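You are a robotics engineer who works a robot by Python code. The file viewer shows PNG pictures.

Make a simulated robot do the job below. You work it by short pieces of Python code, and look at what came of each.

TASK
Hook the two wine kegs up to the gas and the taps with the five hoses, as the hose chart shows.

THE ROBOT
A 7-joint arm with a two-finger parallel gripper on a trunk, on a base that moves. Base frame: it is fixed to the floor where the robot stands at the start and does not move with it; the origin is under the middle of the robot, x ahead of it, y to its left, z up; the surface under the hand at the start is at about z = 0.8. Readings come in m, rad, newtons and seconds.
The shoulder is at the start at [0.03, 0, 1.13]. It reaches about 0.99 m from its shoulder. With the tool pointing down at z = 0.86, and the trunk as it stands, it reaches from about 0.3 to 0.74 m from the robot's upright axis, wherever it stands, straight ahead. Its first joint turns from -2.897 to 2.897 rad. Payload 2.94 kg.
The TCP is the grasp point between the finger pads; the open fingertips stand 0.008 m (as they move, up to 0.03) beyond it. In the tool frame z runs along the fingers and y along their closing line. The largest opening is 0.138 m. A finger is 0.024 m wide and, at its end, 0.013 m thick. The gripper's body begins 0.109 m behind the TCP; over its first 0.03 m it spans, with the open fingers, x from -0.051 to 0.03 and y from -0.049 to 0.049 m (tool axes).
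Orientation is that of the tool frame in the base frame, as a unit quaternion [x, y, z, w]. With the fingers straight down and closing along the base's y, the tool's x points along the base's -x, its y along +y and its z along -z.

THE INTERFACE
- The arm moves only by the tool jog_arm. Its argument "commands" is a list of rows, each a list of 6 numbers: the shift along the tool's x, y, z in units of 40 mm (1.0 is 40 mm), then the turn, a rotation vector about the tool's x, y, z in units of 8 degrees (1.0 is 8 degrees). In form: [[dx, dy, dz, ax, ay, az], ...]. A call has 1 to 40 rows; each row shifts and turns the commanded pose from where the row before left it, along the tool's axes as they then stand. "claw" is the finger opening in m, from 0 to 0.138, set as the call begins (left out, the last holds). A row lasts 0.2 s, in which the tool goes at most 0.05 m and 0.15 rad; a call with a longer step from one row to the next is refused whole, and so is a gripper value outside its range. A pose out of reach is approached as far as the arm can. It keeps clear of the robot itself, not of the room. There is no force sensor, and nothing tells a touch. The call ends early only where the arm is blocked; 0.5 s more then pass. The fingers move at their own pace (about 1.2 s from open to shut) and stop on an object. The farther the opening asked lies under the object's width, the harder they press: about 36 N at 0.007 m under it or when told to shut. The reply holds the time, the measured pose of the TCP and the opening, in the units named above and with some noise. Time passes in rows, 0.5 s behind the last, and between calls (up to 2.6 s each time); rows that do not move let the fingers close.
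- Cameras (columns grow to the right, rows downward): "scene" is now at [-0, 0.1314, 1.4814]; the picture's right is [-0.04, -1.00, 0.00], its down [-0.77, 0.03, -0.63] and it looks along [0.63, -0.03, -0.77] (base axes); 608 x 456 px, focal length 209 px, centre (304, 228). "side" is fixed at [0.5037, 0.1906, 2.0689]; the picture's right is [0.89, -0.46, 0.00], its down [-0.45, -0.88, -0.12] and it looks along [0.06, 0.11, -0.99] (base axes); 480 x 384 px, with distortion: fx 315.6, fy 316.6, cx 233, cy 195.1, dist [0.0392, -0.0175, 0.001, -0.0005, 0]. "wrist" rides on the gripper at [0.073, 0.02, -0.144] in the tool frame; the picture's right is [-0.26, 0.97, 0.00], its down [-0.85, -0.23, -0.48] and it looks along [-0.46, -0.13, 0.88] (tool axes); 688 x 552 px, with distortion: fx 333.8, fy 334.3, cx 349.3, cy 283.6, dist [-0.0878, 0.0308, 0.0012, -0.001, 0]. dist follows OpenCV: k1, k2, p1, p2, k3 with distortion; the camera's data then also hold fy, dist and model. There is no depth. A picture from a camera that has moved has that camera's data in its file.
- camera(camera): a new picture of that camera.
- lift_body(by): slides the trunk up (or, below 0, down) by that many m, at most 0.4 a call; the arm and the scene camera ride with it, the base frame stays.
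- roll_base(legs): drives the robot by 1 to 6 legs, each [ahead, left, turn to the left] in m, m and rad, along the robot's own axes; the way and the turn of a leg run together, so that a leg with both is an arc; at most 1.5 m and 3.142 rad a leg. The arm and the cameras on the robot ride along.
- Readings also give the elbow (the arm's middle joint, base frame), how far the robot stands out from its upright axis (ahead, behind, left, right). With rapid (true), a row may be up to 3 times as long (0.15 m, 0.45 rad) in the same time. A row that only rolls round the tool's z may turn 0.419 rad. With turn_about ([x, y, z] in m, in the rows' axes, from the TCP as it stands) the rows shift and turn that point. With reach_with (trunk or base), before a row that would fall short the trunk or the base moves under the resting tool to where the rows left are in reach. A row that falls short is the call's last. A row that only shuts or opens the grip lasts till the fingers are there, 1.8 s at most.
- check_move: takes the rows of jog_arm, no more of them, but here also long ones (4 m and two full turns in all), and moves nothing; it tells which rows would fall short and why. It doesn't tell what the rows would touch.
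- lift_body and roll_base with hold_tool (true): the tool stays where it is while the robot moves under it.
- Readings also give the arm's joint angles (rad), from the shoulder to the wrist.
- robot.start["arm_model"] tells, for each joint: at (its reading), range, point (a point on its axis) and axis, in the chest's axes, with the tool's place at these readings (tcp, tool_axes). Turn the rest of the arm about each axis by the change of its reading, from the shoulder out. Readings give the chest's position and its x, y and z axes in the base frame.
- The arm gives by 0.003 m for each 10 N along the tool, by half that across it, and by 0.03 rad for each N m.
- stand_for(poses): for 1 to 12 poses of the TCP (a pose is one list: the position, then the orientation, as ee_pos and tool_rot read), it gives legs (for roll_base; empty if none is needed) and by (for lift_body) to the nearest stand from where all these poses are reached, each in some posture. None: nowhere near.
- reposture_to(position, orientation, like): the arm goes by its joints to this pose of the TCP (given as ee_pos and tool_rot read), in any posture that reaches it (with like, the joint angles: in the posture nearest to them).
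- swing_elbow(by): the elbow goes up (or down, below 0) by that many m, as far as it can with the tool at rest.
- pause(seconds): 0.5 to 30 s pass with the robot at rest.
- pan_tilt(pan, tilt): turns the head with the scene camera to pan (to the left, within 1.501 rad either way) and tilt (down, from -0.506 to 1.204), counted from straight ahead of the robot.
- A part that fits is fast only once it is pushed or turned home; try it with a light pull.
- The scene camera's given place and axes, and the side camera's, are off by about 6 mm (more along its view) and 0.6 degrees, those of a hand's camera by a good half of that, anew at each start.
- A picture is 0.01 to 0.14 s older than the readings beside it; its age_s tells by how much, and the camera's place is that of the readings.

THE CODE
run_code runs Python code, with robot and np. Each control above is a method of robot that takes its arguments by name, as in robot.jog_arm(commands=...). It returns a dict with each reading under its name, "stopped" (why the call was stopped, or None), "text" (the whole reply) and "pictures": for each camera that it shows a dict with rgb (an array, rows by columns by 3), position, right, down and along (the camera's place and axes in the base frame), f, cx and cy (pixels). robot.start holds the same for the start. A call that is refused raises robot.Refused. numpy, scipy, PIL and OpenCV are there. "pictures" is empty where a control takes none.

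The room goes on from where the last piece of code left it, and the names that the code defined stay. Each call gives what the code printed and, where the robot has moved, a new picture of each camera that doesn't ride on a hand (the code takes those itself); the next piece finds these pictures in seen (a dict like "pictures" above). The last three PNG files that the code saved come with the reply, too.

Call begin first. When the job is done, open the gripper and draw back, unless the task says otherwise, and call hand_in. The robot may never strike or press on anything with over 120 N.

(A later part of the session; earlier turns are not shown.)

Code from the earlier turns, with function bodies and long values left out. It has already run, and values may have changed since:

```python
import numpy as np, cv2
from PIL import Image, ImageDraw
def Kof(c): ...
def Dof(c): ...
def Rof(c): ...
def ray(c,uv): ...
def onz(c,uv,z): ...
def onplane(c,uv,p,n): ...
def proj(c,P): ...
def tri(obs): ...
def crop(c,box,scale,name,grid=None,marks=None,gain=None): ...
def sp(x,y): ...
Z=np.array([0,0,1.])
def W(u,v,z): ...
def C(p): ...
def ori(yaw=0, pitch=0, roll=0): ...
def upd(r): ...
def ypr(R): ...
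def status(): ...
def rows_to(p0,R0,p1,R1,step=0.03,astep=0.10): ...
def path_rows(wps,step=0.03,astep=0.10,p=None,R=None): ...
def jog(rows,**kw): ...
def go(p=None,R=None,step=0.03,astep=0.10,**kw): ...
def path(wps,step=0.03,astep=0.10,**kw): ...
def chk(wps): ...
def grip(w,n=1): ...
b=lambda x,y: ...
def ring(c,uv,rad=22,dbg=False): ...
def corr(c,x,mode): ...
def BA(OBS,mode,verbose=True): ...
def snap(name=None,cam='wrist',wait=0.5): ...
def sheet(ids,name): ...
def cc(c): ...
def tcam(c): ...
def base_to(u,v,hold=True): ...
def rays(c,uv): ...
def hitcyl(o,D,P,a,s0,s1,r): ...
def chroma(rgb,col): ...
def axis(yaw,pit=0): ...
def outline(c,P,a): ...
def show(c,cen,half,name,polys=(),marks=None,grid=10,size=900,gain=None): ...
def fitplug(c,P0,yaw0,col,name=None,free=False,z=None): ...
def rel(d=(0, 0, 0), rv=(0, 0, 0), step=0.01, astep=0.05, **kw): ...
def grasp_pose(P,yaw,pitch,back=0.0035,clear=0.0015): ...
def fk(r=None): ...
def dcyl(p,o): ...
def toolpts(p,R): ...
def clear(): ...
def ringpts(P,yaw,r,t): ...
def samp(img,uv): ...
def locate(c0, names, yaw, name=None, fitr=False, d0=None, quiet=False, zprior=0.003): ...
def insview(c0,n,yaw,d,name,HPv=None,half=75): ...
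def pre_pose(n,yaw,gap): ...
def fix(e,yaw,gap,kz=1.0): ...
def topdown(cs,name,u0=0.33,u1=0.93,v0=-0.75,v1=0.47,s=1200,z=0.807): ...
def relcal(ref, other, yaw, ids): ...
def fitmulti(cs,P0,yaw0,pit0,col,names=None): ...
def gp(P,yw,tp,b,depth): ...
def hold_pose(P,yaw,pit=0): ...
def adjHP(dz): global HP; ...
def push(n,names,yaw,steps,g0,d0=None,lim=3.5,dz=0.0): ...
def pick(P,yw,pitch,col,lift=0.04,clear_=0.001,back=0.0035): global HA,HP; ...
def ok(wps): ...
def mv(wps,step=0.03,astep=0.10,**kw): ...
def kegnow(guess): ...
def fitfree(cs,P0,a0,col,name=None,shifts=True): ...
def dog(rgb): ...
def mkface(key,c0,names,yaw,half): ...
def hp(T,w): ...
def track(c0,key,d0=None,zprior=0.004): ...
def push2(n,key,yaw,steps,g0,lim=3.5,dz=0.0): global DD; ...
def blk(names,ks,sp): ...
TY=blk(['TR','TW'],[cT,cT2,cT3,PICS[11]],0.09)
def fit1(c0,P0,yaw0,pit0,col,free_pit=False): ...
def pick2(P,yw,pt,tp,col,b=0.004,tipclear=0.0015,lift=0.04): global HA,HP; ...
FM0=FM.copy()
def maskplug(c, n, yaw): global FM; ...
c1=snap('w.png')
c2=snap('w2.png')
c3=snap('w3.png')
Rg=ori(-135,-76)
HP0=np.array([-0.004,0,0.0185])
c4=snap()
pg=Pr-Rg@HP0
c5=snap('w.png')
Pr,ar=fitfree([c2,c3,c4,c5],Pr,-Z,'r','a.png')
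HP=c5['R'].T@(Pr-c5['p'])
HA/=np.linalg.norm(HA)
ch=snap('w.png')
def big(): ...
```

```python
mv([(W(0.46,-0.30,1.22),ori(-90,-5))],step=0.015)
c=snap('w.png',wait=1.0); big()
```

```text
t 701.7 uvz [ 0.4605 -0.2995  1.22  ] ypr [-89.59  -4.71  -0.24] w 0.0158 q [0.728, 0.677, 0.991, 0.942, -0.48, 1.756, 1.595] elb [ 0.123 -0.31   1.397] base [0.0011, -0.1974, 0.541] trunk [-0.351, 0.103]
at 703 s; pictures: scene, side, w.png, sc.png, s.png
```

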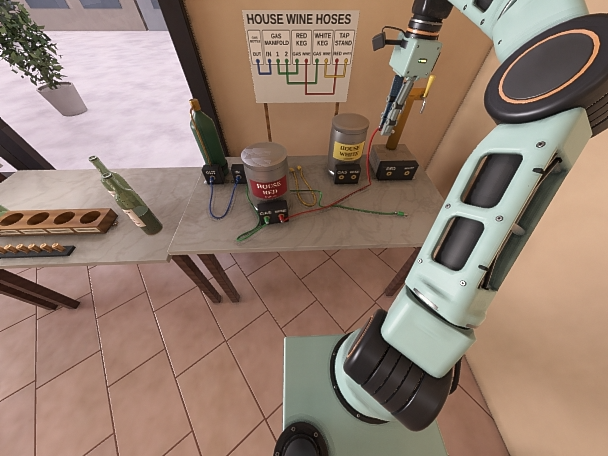

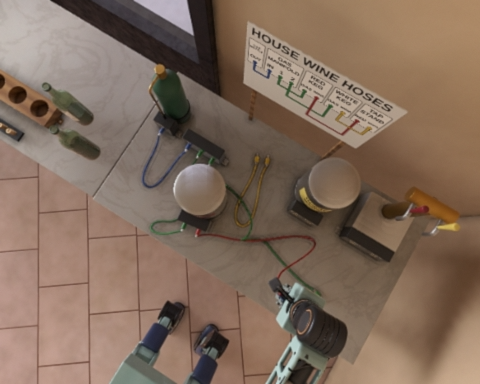

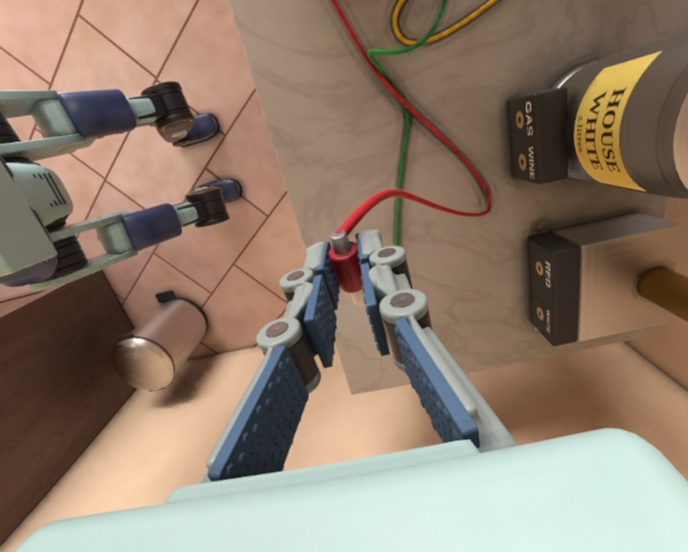

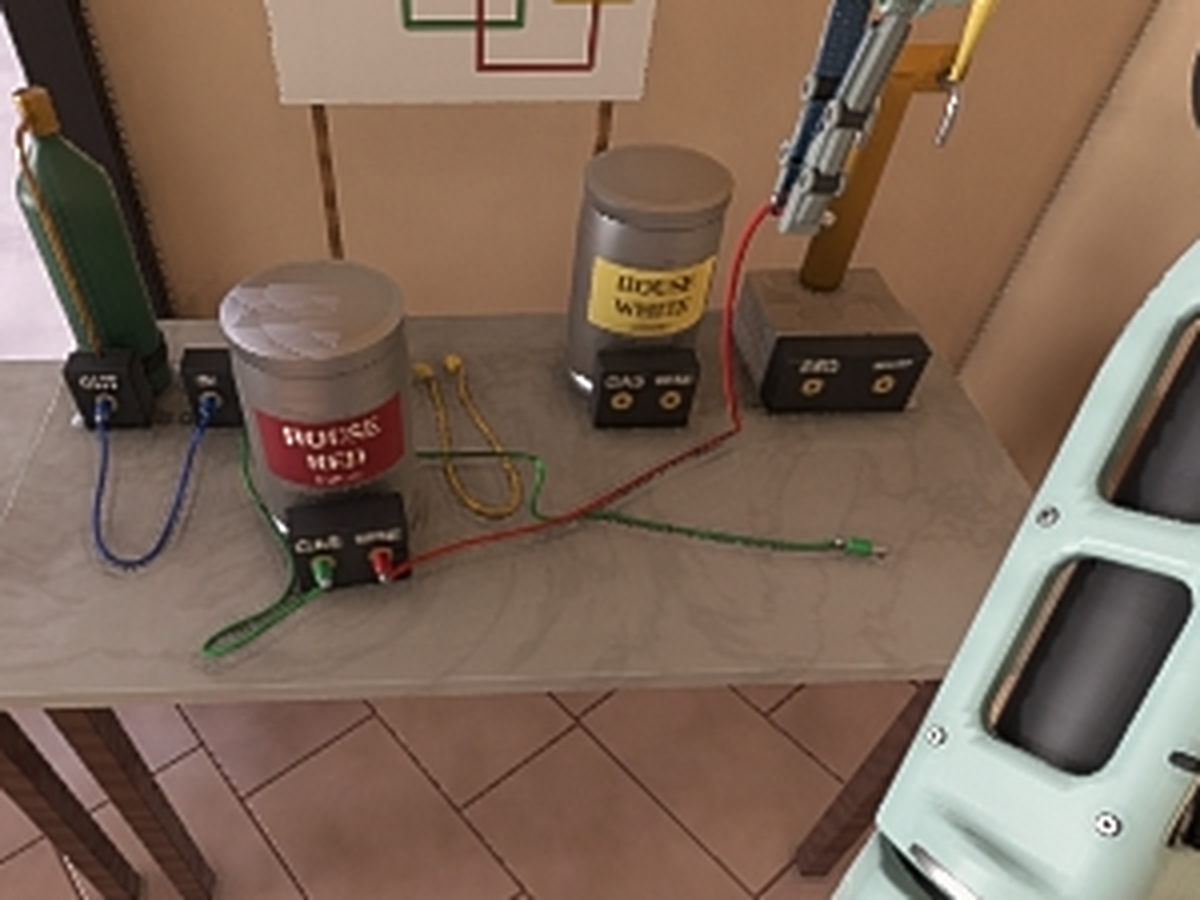

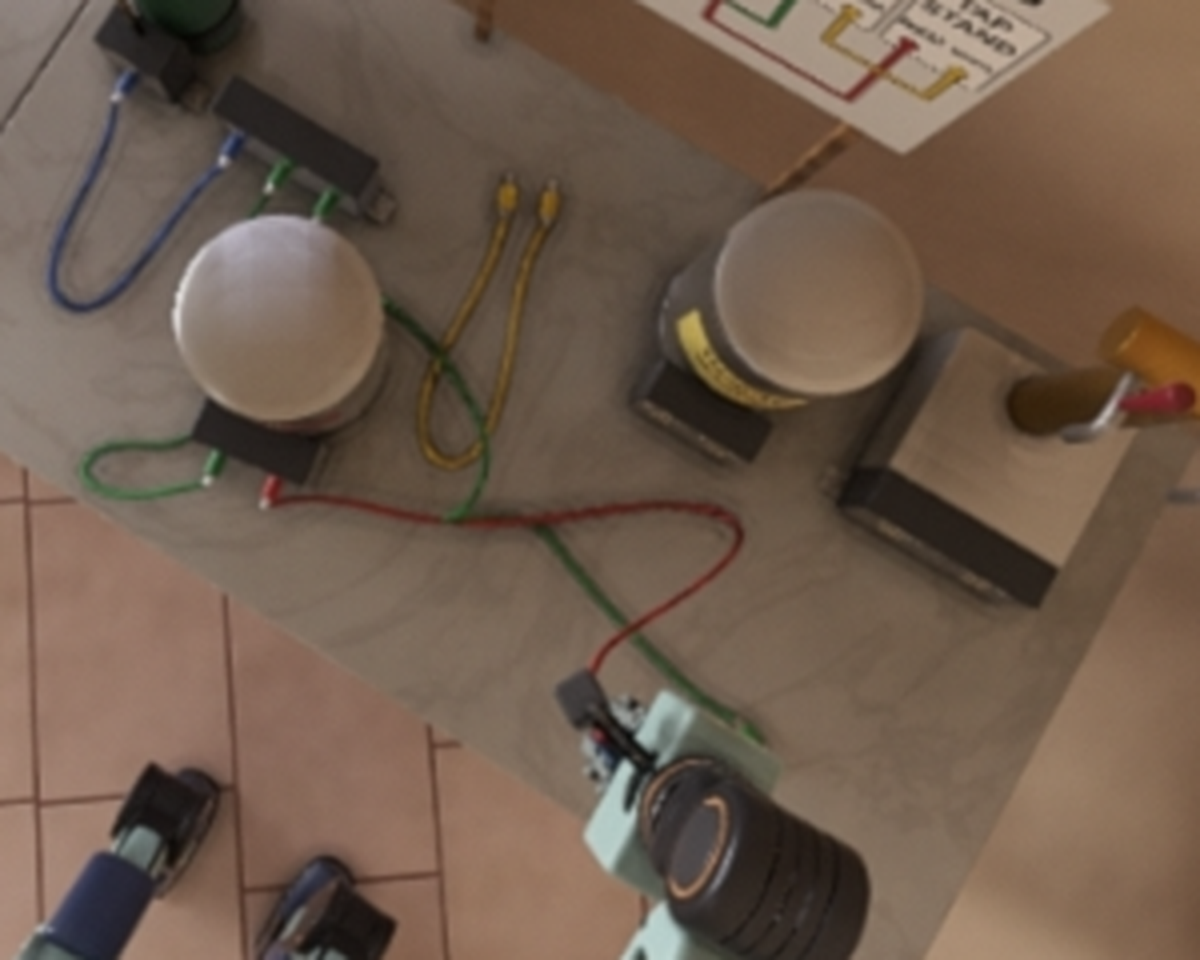

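```python
mv([(W(0.37,-0.50,1.24),ori(-80,0)),(W(0.33,-0.68,1.17),ori(-75,0))],step=0.02)
c=snap('w.png',wait=0.5); big()
```

```text
Traceback (most recent call last):
  File "code115", line 1, in <module>
    mv([(W(0.37,-0.50,1.24),ori(-80,0)),(W(0.33,-0.68,1.17),ori(-75,0))],step=0.02)
    ~~^^^^^^^^^^^^^^^^^^^^^^^^^^^^^^^^^^^^^^^^^^^^^^^^^^^^^^^^^^^^^^^^^^^^^^^^^^^^^
  File "code67", line 6, in mv
    ok(wps); r=path(wps,step,astep,**kw); status(); clear()
    ~~^^^^^
  File "code67", line 4, in ok
    if 'every row is in reach' not in t: raise RuntimeError(t)
                                         ^^^^^^^^^^^^^^^^^^^^^
RuntimeError: would fall short: row 5 (row 5: joint 6 at its end (1 is at the shoulder); short by 0.026 m and 0.017 rad; the last pose is in reach with the trunk moved by 0.05 m; with reach_with the robot looks for a place from which the rows are in reach)
at 703 s; pictures: scene, side
```

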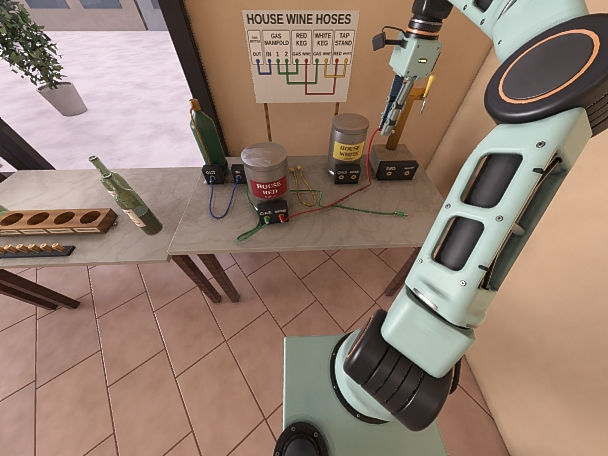

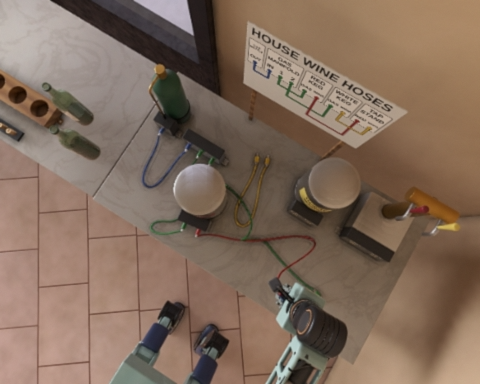

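```python
base_to(0.0,-0.24)
mv([(W(0.38,-0.50,1.21),ori(-80,5)),(W(0.34,-0.68,1.15),ori(-75,10))],step=0.02)
c=snap('w.png',wait=0.5); big()
```

```text
t 706.0 uvz [ 0.4621 -0.2992  1.2196] ypr [-89.58  -4.66  -0.34] w 0.0158 q [1.103, 0.305, 1.187, 1.489, -0.201, 1.536, 1.623] elb [ 0.113 -0.333  1.473] base [0.1271, -0.2033, 0.542] trunk [-0.351, 0.103]
base uv [ 0.0005 -0.2398  0.    ] [0.511, 0.283, 0.283, 0.283]
t 710.6 uvz [ 0.341  -0.6794  1.1498] ypr [-75.13  10.21   0.09] w 0.0158 q [1.62, 0.476, 1.012, 1.477, -0.525, 1.278, 0.731] elb [ 0.049 -0.422  1.442] base [0.1271, -0.2033, 0.542] trunk [-0.351, 0.103]
at 711 s; pictures: scene, side, w.png, sc.png, s.png
```

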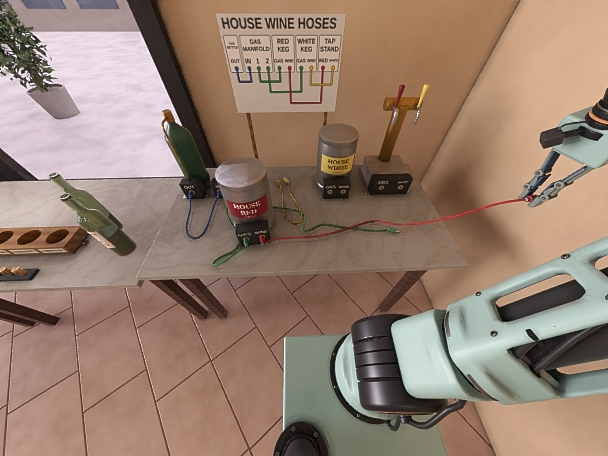

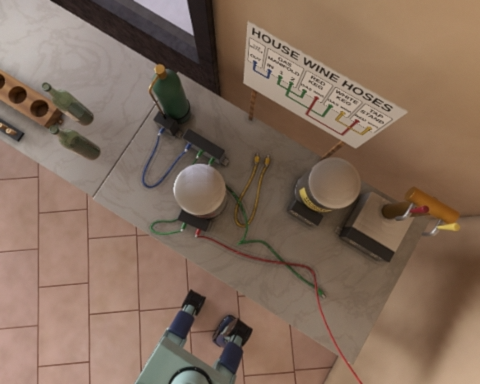

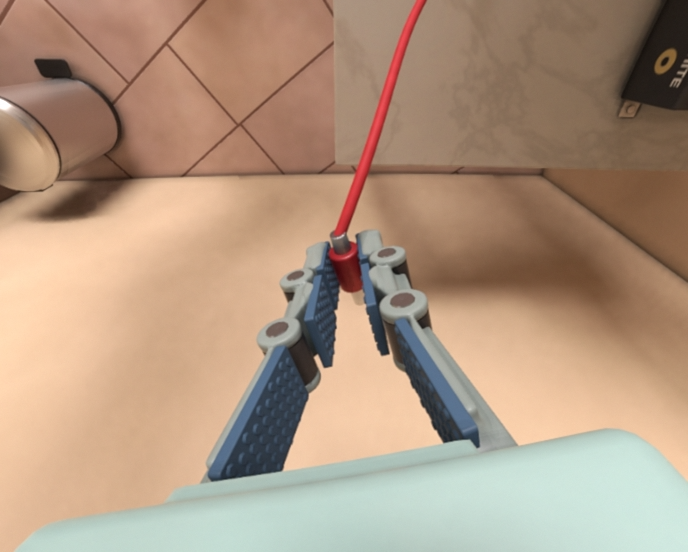

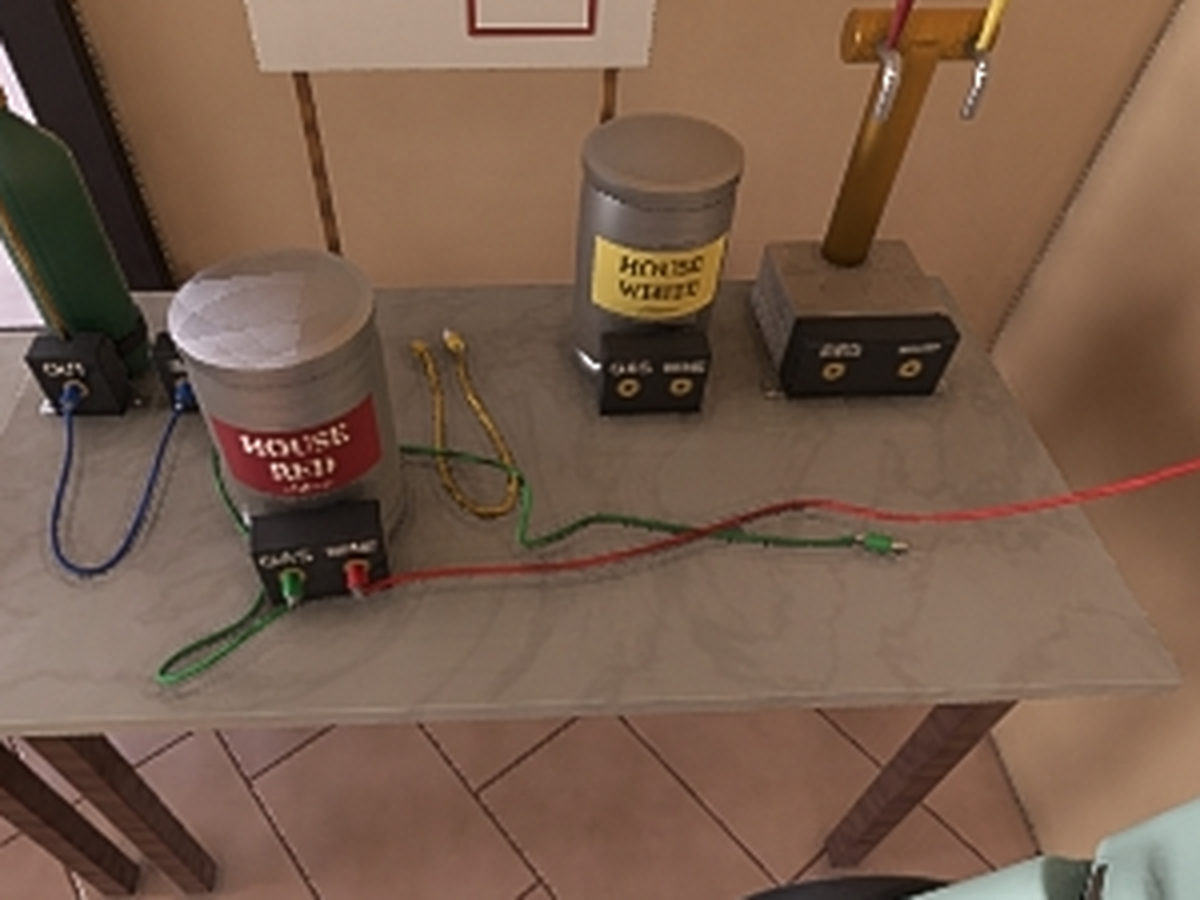

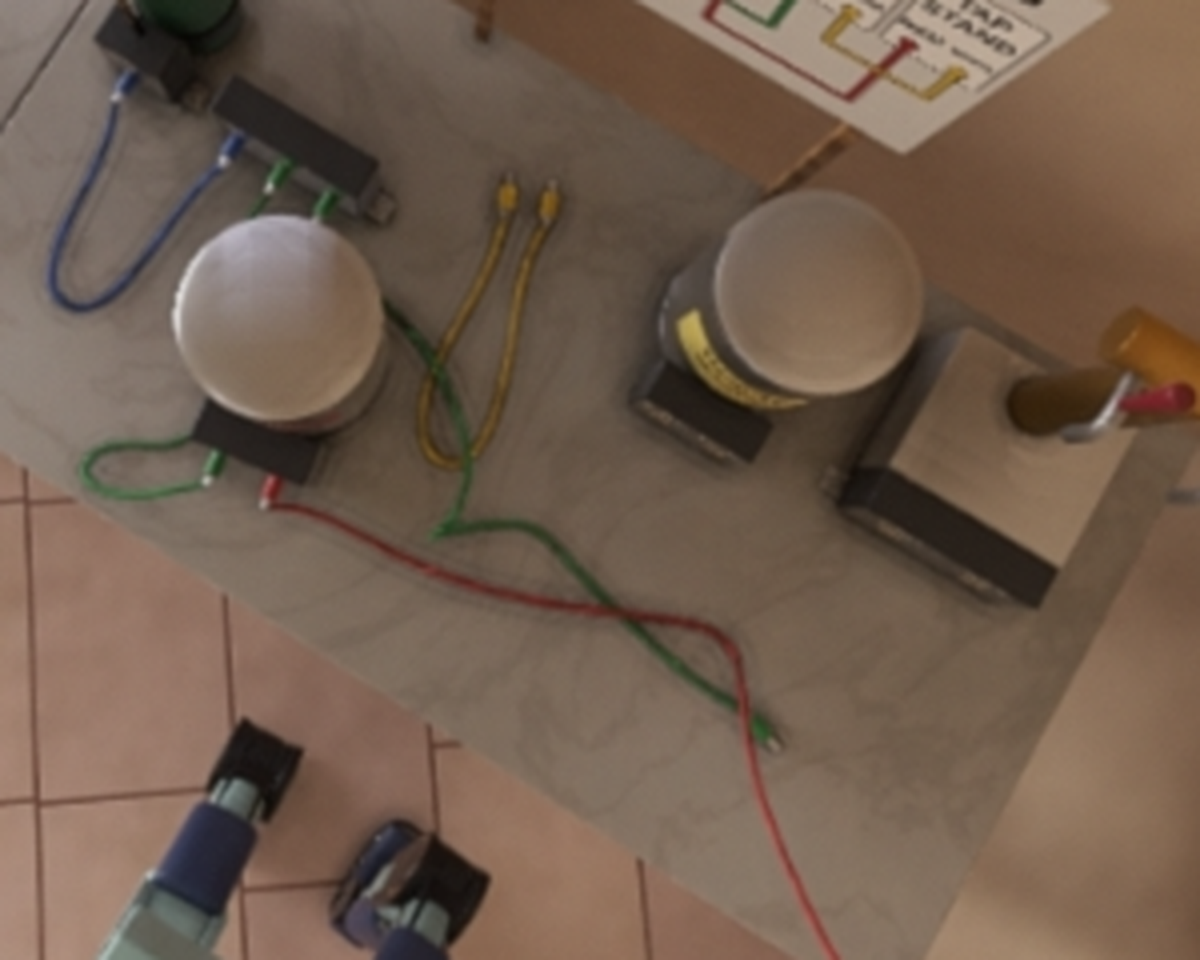

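```python
upd(robot.lift_body(by=0.08,hold_tool=True)); status()
mv([(W(0.33,-0.60,1.30),ori(-60,10))],step=0.02)
c=snap('w.png',wait=0.8); big()
```

```text
t 713.1 uvz [ 0.3409 -0.6793  1.1497] ypr [-75.24  10.2    0.1 ] w 0.0158 q [1.613, 0.539, 0.974, 1.637, -0.607, 1.093, 0.817] elb [ 0.044 -0.442  1.507] base [0.1271, -0.2033, 0.542] trunk [-0.431, 0.023]
t 715.2 uvz [ 0.3296 -0.5997  1.3022] ypr [-59.43  10.02   0.09] w 0.0158 q [1.904, 0.241, 1.267, 1.559, -0.298, 1.349, 0.403] elb [ 0.026 -0.341  1.556] base [0.1271, -0.2033, 0.542] trunk [-0.431, 0.023]
at 718 s; pictures: scene, side, w.png, sc.png, s.png
```

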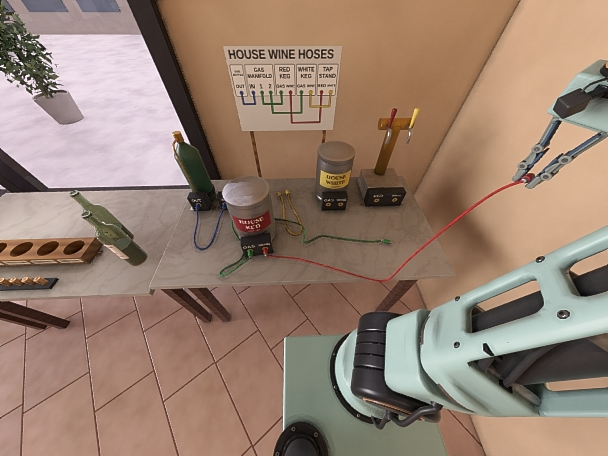

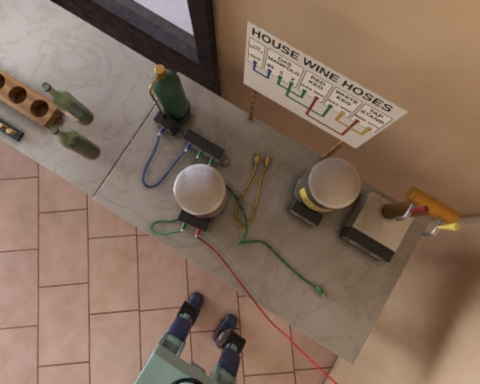

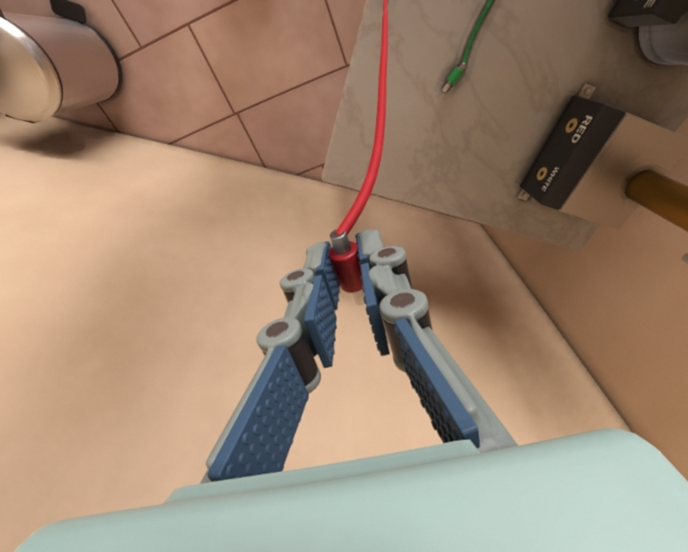

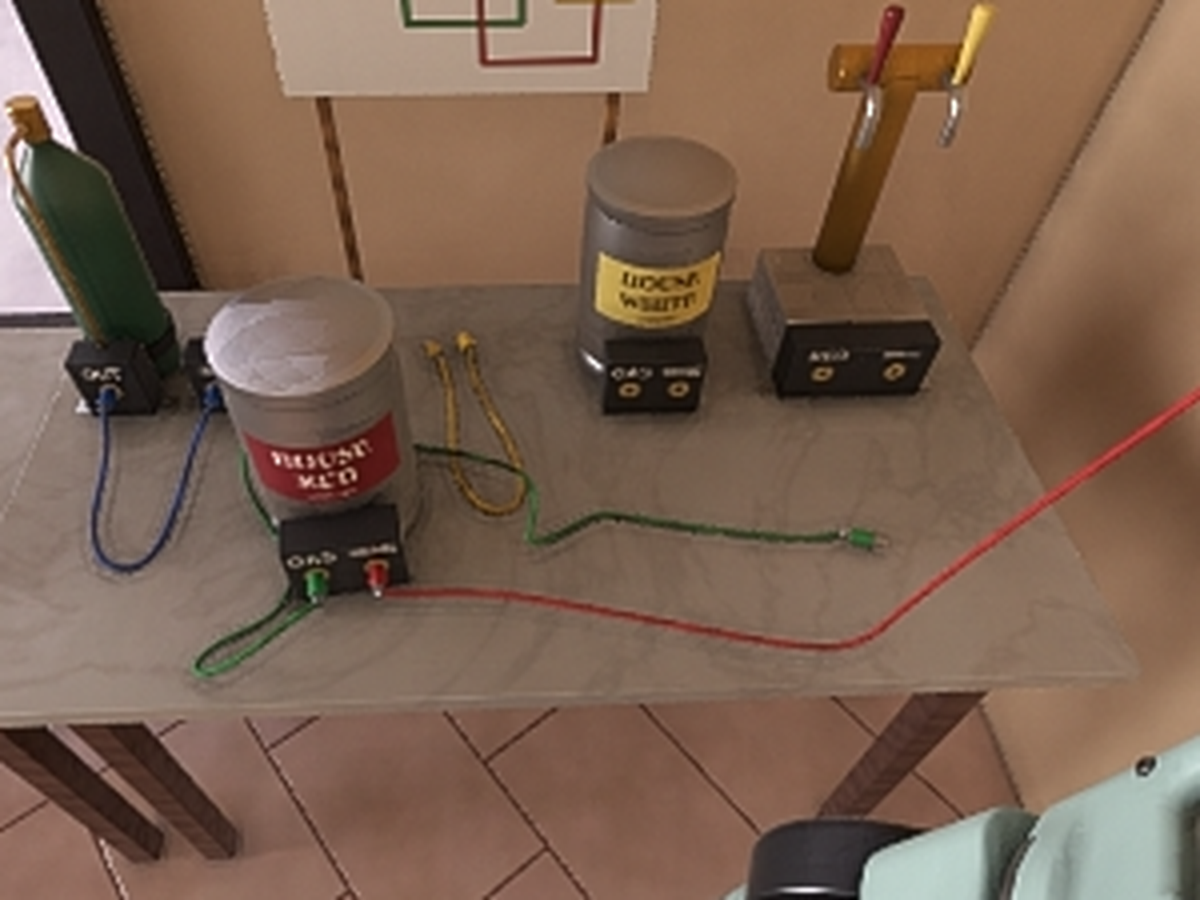

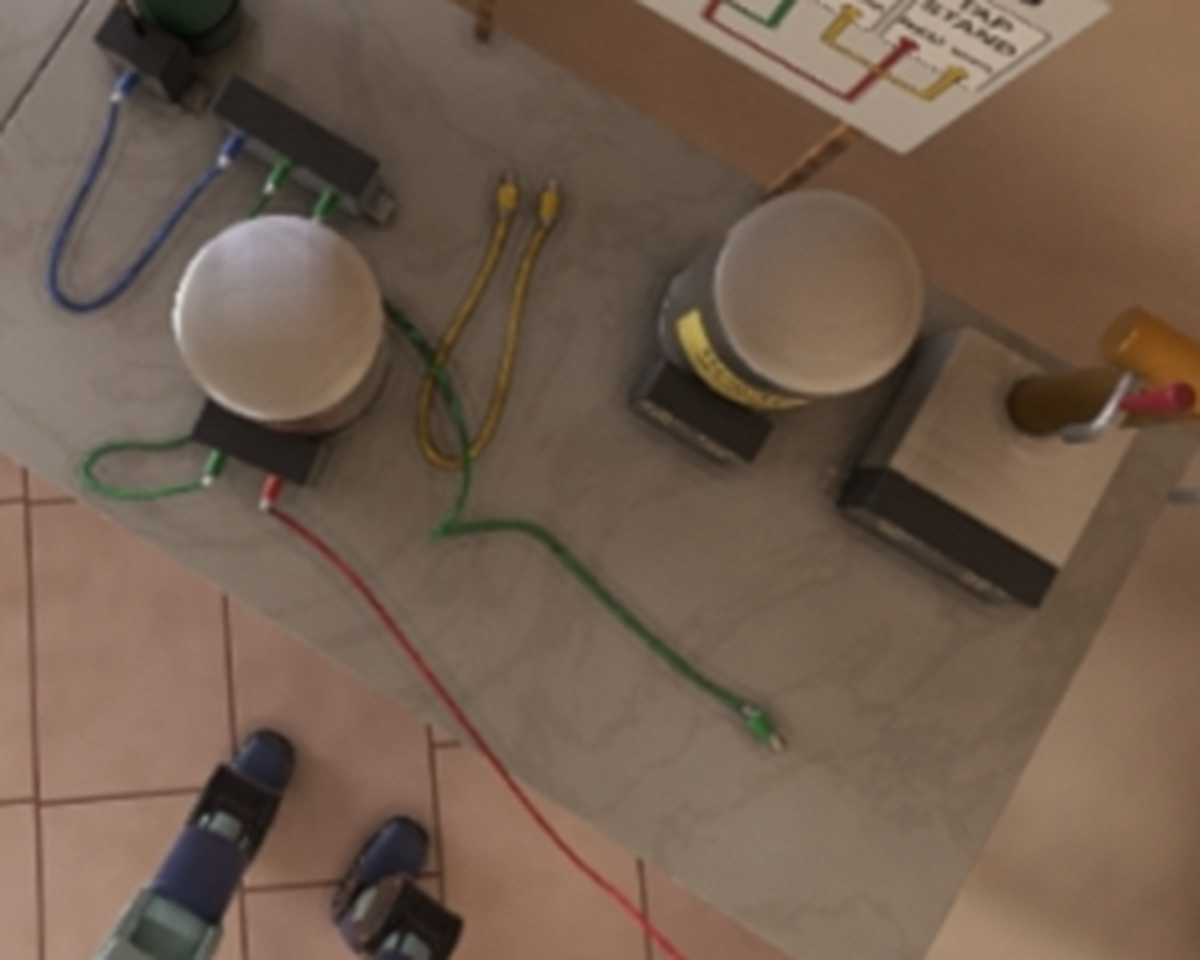

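```python
mv([(W(0.43,-0.62,1.27),ori(-45,10)),(W(0.46,-0.64,1.19),ori(-30,12)),(W(0.56,-0.66,1.06),ori(-15,14))],step=0.015)
c=snap('w.png',wait=0.5); big()
```

```text
t 723.5 uvz [ 0.5588 -0.6603  1.0579] ypr [-15.1   14.27  -0.13] w 0.0158 q [1.204, 1.028, 1.016, 1.199, -0.846, 1.087, -0.003] elb [ 0.167 -0.531  1.383] base [0.1271, -0.2033, 0.542] trunk [-0.431, 0.023]
at 724 s; pictures: scene, side, w.png, sc.png, s.png
```

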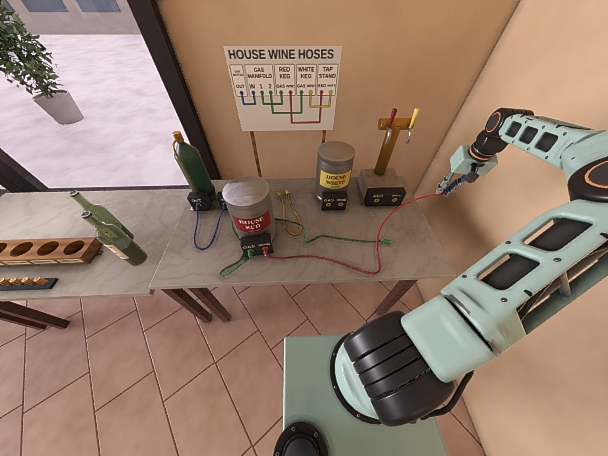

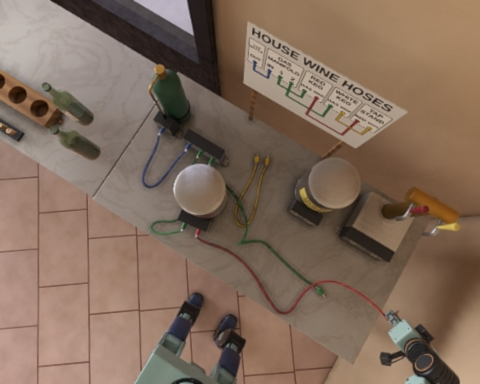

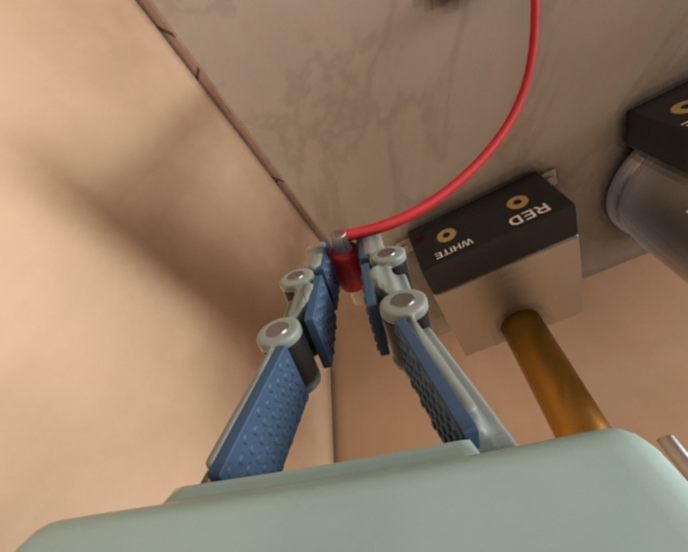

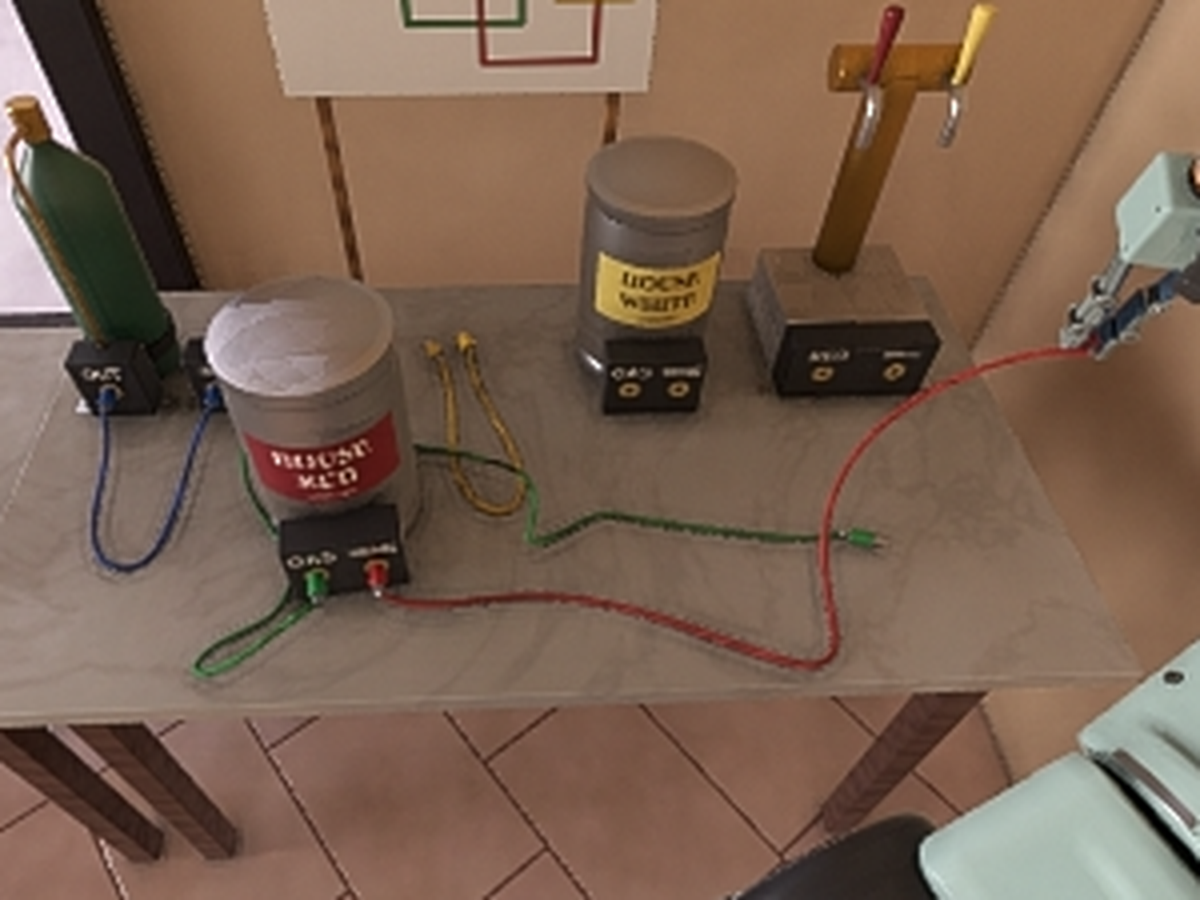

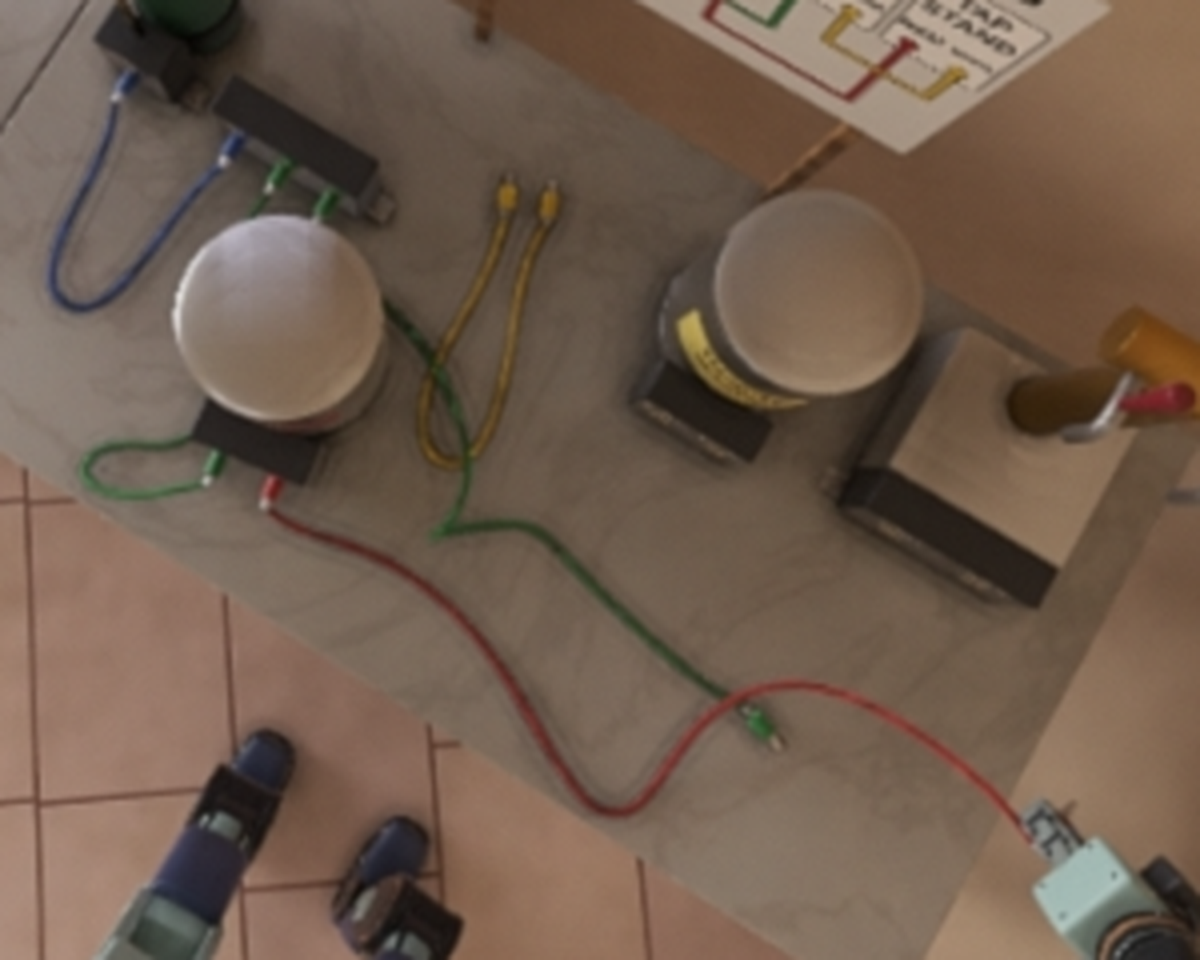

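```python
mv([(W(0.62,-0.62,0.95),ori(-5,14))],step=0.015)
upd(robot.lift_body(by=-0.08,hold_tool=True)); base_to(0.08,-0.25)
FM=FM0.copy()
p,R=pre_pose('TR',TY,0.014)
mv([(p-axis(TY)*0.02+Z*0.01,R),(p,R)],step=0.012)
c=snap('w.png'); DD,s=track(c,'tap'); print(C(DD)*1e3,s); e=insview(c,'TR',TY,DD,'b.png')
```

```text
t 726.4 uvz [ 0.6201 -0.6198  0.9501] ypr [-4.99 13.73  0.14] w 0.0158 q [1.031, 1.237, 0.953, 1.073, -0.92, 1.004, -0.11] elb [ 0.228 -0.527  1.311] base [0.1271, -0.2033, 0.542] trunk [-0.431, 0.023]
t 730.4 uvz [ 0.6201 -0.6206  0.9508] ypr [-4.97 13.64  0.28] w 0.0158 q [1.278, 1.002, 1.059, 1.424, -0.873, 0.997, -0.058] elb [ 0.225 -0.54   1.312] base [0.2008, -0.1712, 0.545] trunk [-0.35, 0.103]
base uv [ 0.08   -0.2515  0.    ] [0.567, 0.283, 0.283, 0.411]
t 733.8 uvz [ 0.6849 -0.5131  0.8637] ypr [-0.92 13.99  0.18] w 0.0158 q [1.025, 1.089, 0.93, 1.477, -0.986, 0.824, 0.152] elb [ 0.3   -0.519  1.279] base [0.2007, -0.1712, 0.545] trunk [-0.35, 0.103]
[ 1.1434 -0.7158 -0.6976] 0.9875389564163128
socket - tip (ahead,left,up) mm [14.32 -0.52 -0.19] plug yaw -1.04 pitch 0.15
at 734 s; pictures: scene, side, w.png, b.png
```

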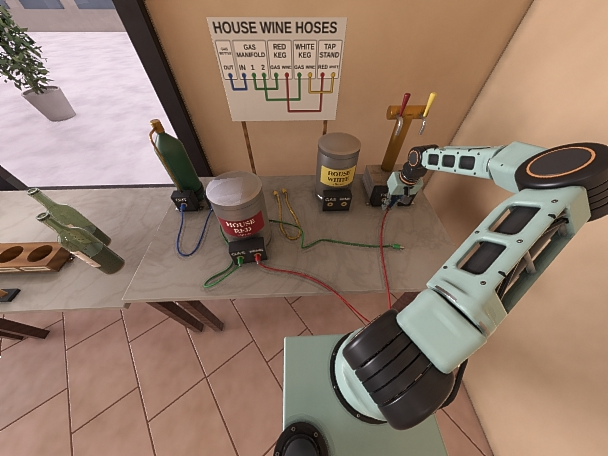

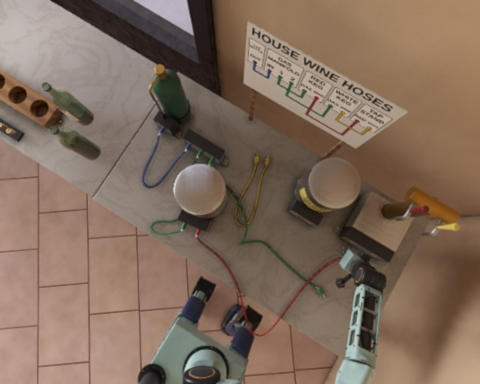

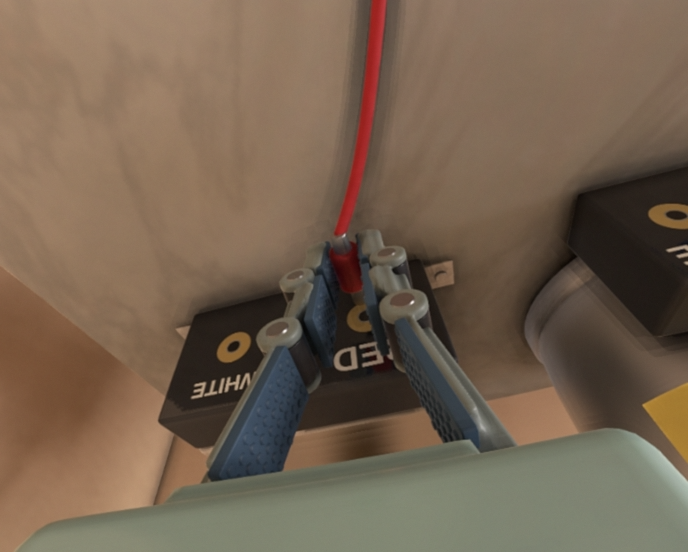

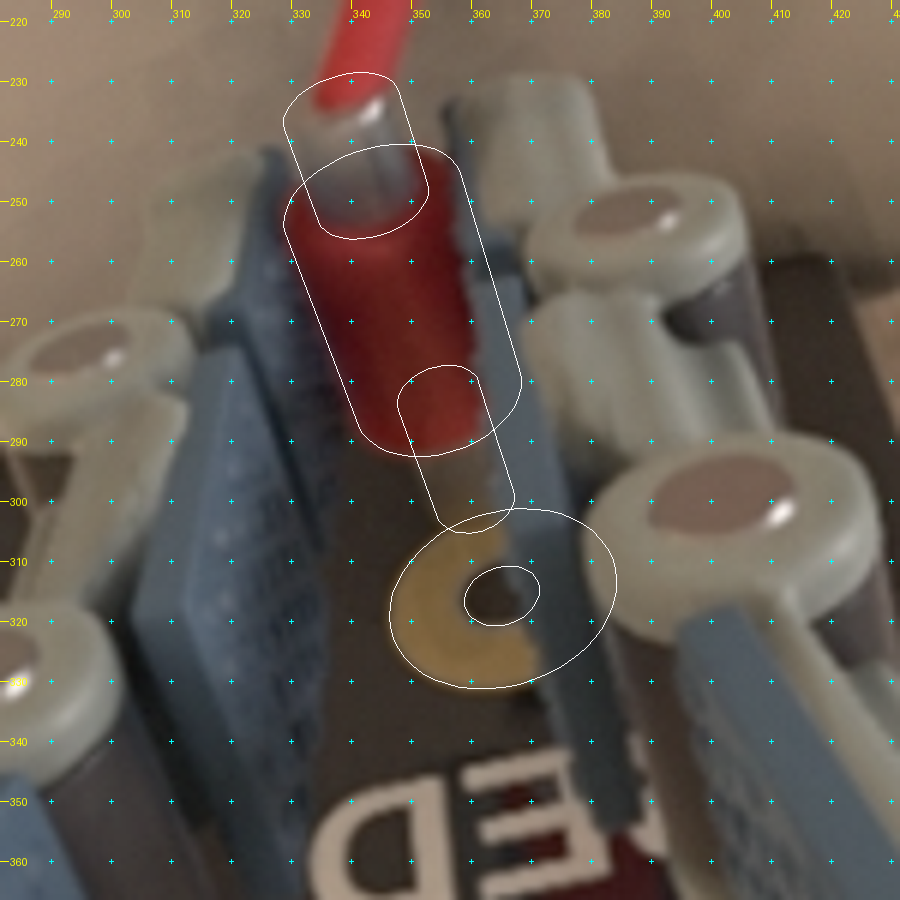

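```python
fix(e+np.array([0,0,-0.0015]),TY,0.003); c=snap(); DD,s=track(c,'tap',DD); e=insview(c,'TR',TY,DD,'a.png')
c,e,cmd=push2('TR','tap',TY,[3,3,3,3],e[0]*1e3,lim=2.8)
```

```text
socket - tip (ahead,left,up) mm [3.67 0.25 1.91] plug yaw -1.04 pitch 0.15
cmd 0.7 [ 0.6982 -0.5137  0.8626] [-1.04 14.1   0.16] d [0.1 0.2 0.1] 0.98 socket - tip (ahead,left,up) mm [-0.09  0.7   1.97] plug yaw -1.04 pitch 0.15
cmd -2.3 [ 0.7003 -0.5137  0.8609] [-1.04 14.1   0.16] d [-0.5 -0.5 -2.3] 0.98 socket - tip (ahead,left,up) mm [-2.75 -0.01  1.28] plug yaw -1.04 pitch 0.15
cmd -5.3 [ 0.7022 -0.5115  0.8621] [-0.92 13.88  0.21] d [-0.8  1.5 -1.1] 0.98 socket - tip (ahead,left,up) mm [-4.99 -0.36  1.47] plug yaw -0.92 pitch -0.07
cmd -8.3 [ 0.7056 -0.5135  0.8618] [-0.88 14.03  0.28] d [-0.4 -0.5 -1.3] 0.98 socket - tip (ahead,left,up) mm [-7.95 -0.42  1.4 ] plug yaw -0.88 pitch 0.08
at 741 s; pictures: scene, side, a.png, b.png
```

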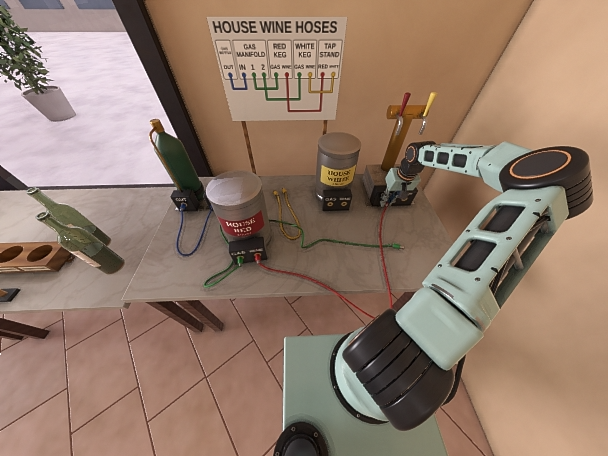

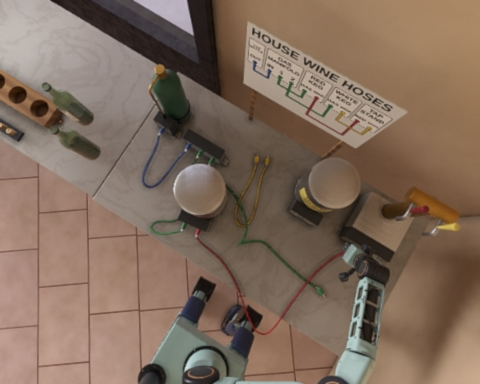

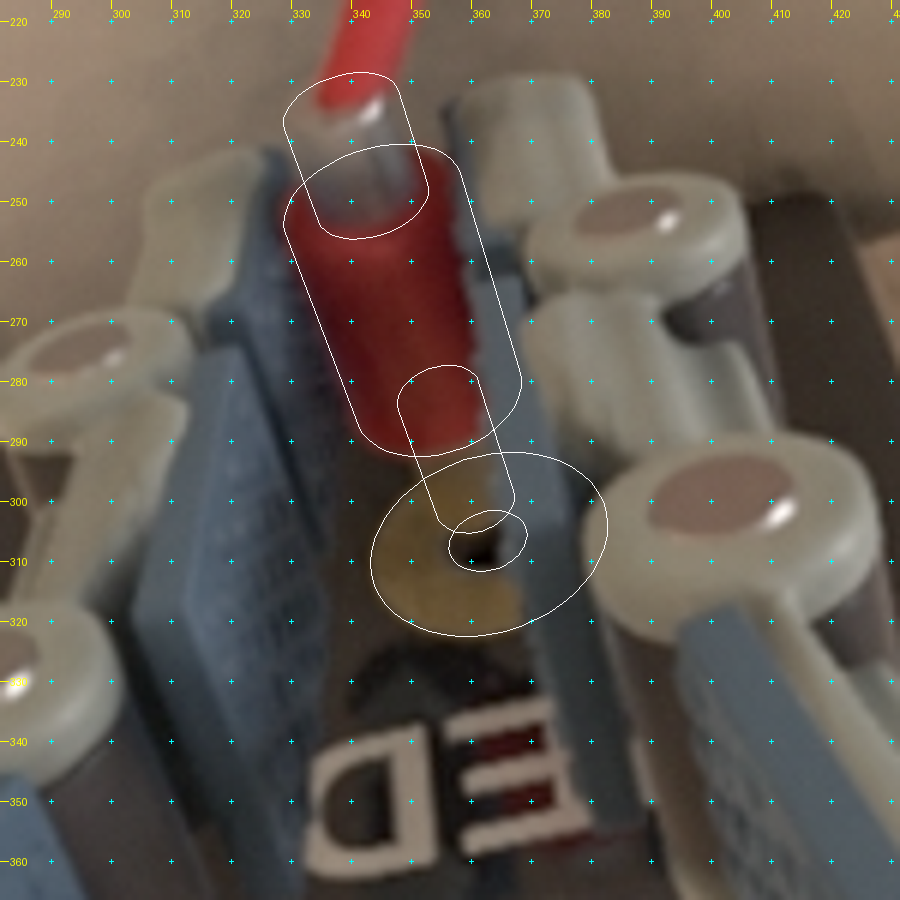

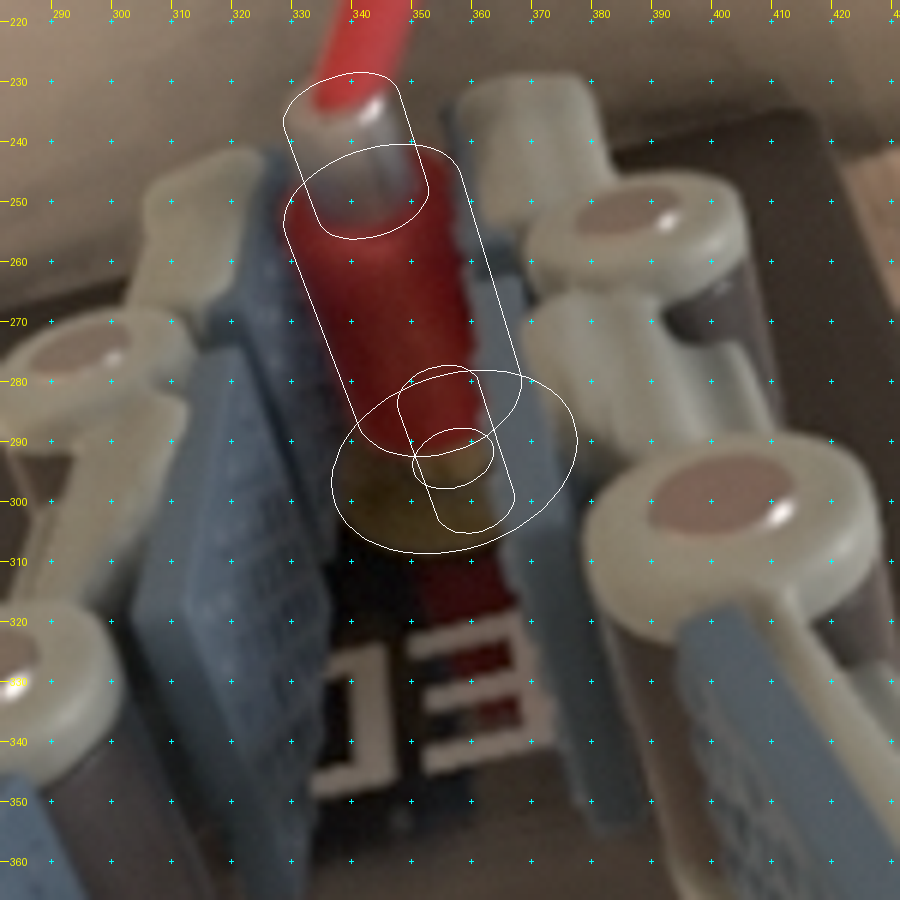

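```python
c,e,cmd=push2('TR','tap',TY,[3,3,2,2,2,1.5,1.5],cmd,lim=8.5,dz=-0.1)
```

```text
cmd -11.3 [ 0.7101 -0.5129  0.8626] [-0.92 13.99  0.18] d [ 1.6  0.1 -0.5] 0.98 socket - tip (ahead,left,up) mm [-10.43  -0.42   1.44] plug yaw -0.92 pitch 0.04
cmd -14.3 [ 0.7098 -0.5128  0.8622] [-0.93 13.74  0.13] d [-0.1  0.3 -1. ] 0.98 socket - tip (ahead,left,up) mm [-11.8   -0.38   1.53] plug yaw -0.93 pitch -0.21
cmd -16.3 [ 0.7101 -0.5128  0.8622] [-0.93 13.63  0.16] d [-0.2  0.3 -1. ] 0.98 socket - tip (ahead,left,up) mm [-12.09  -0.35   1.54] plug yaw -0.92 pitch -0.32
cmd -18.3 [ 0.7137 -0.5129  0.8628] [-0.92 13.77  0.24] d [ 0.7  0.2 -0.5] 0.98 socket - tip (ahead,left,up) mm [-14.89  -0.42   1.41] plug yaw -0.92 pitch -0.18
cmd -20.3 [ 0.7136 -0.5132  0.862 ] [-0.94 13.71  0.02] d [-0.4 -0.  -1. ] 0.98 socket - tip (ahead,left,up) mm [-15.86  -0.31   1.7 ] plug yaw -0.94 pitch -0.24
cmd -21.8 [ 0.7137 -0.5132  0.8621] [-0.94 13.49  0.08] d [-0.6 -0.  -1. ] 0.98 socket - tip (ahead,left,up) mm [-16.06  -0.27   1.75] plug yaw -0.93 pitch -0.46
cmd -23.3 [ 0.7138 -0.5132  0.8622] [-0.93 13.27  0.14] d [-0.6  0.1 -1. ] 0.98 socket - tip (ahead,left,up) mm [-16.11  -0.25   1.78] plug yaw -0.93 pitch -0.68
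at 748 s; pictures: scene, side, b.png
```

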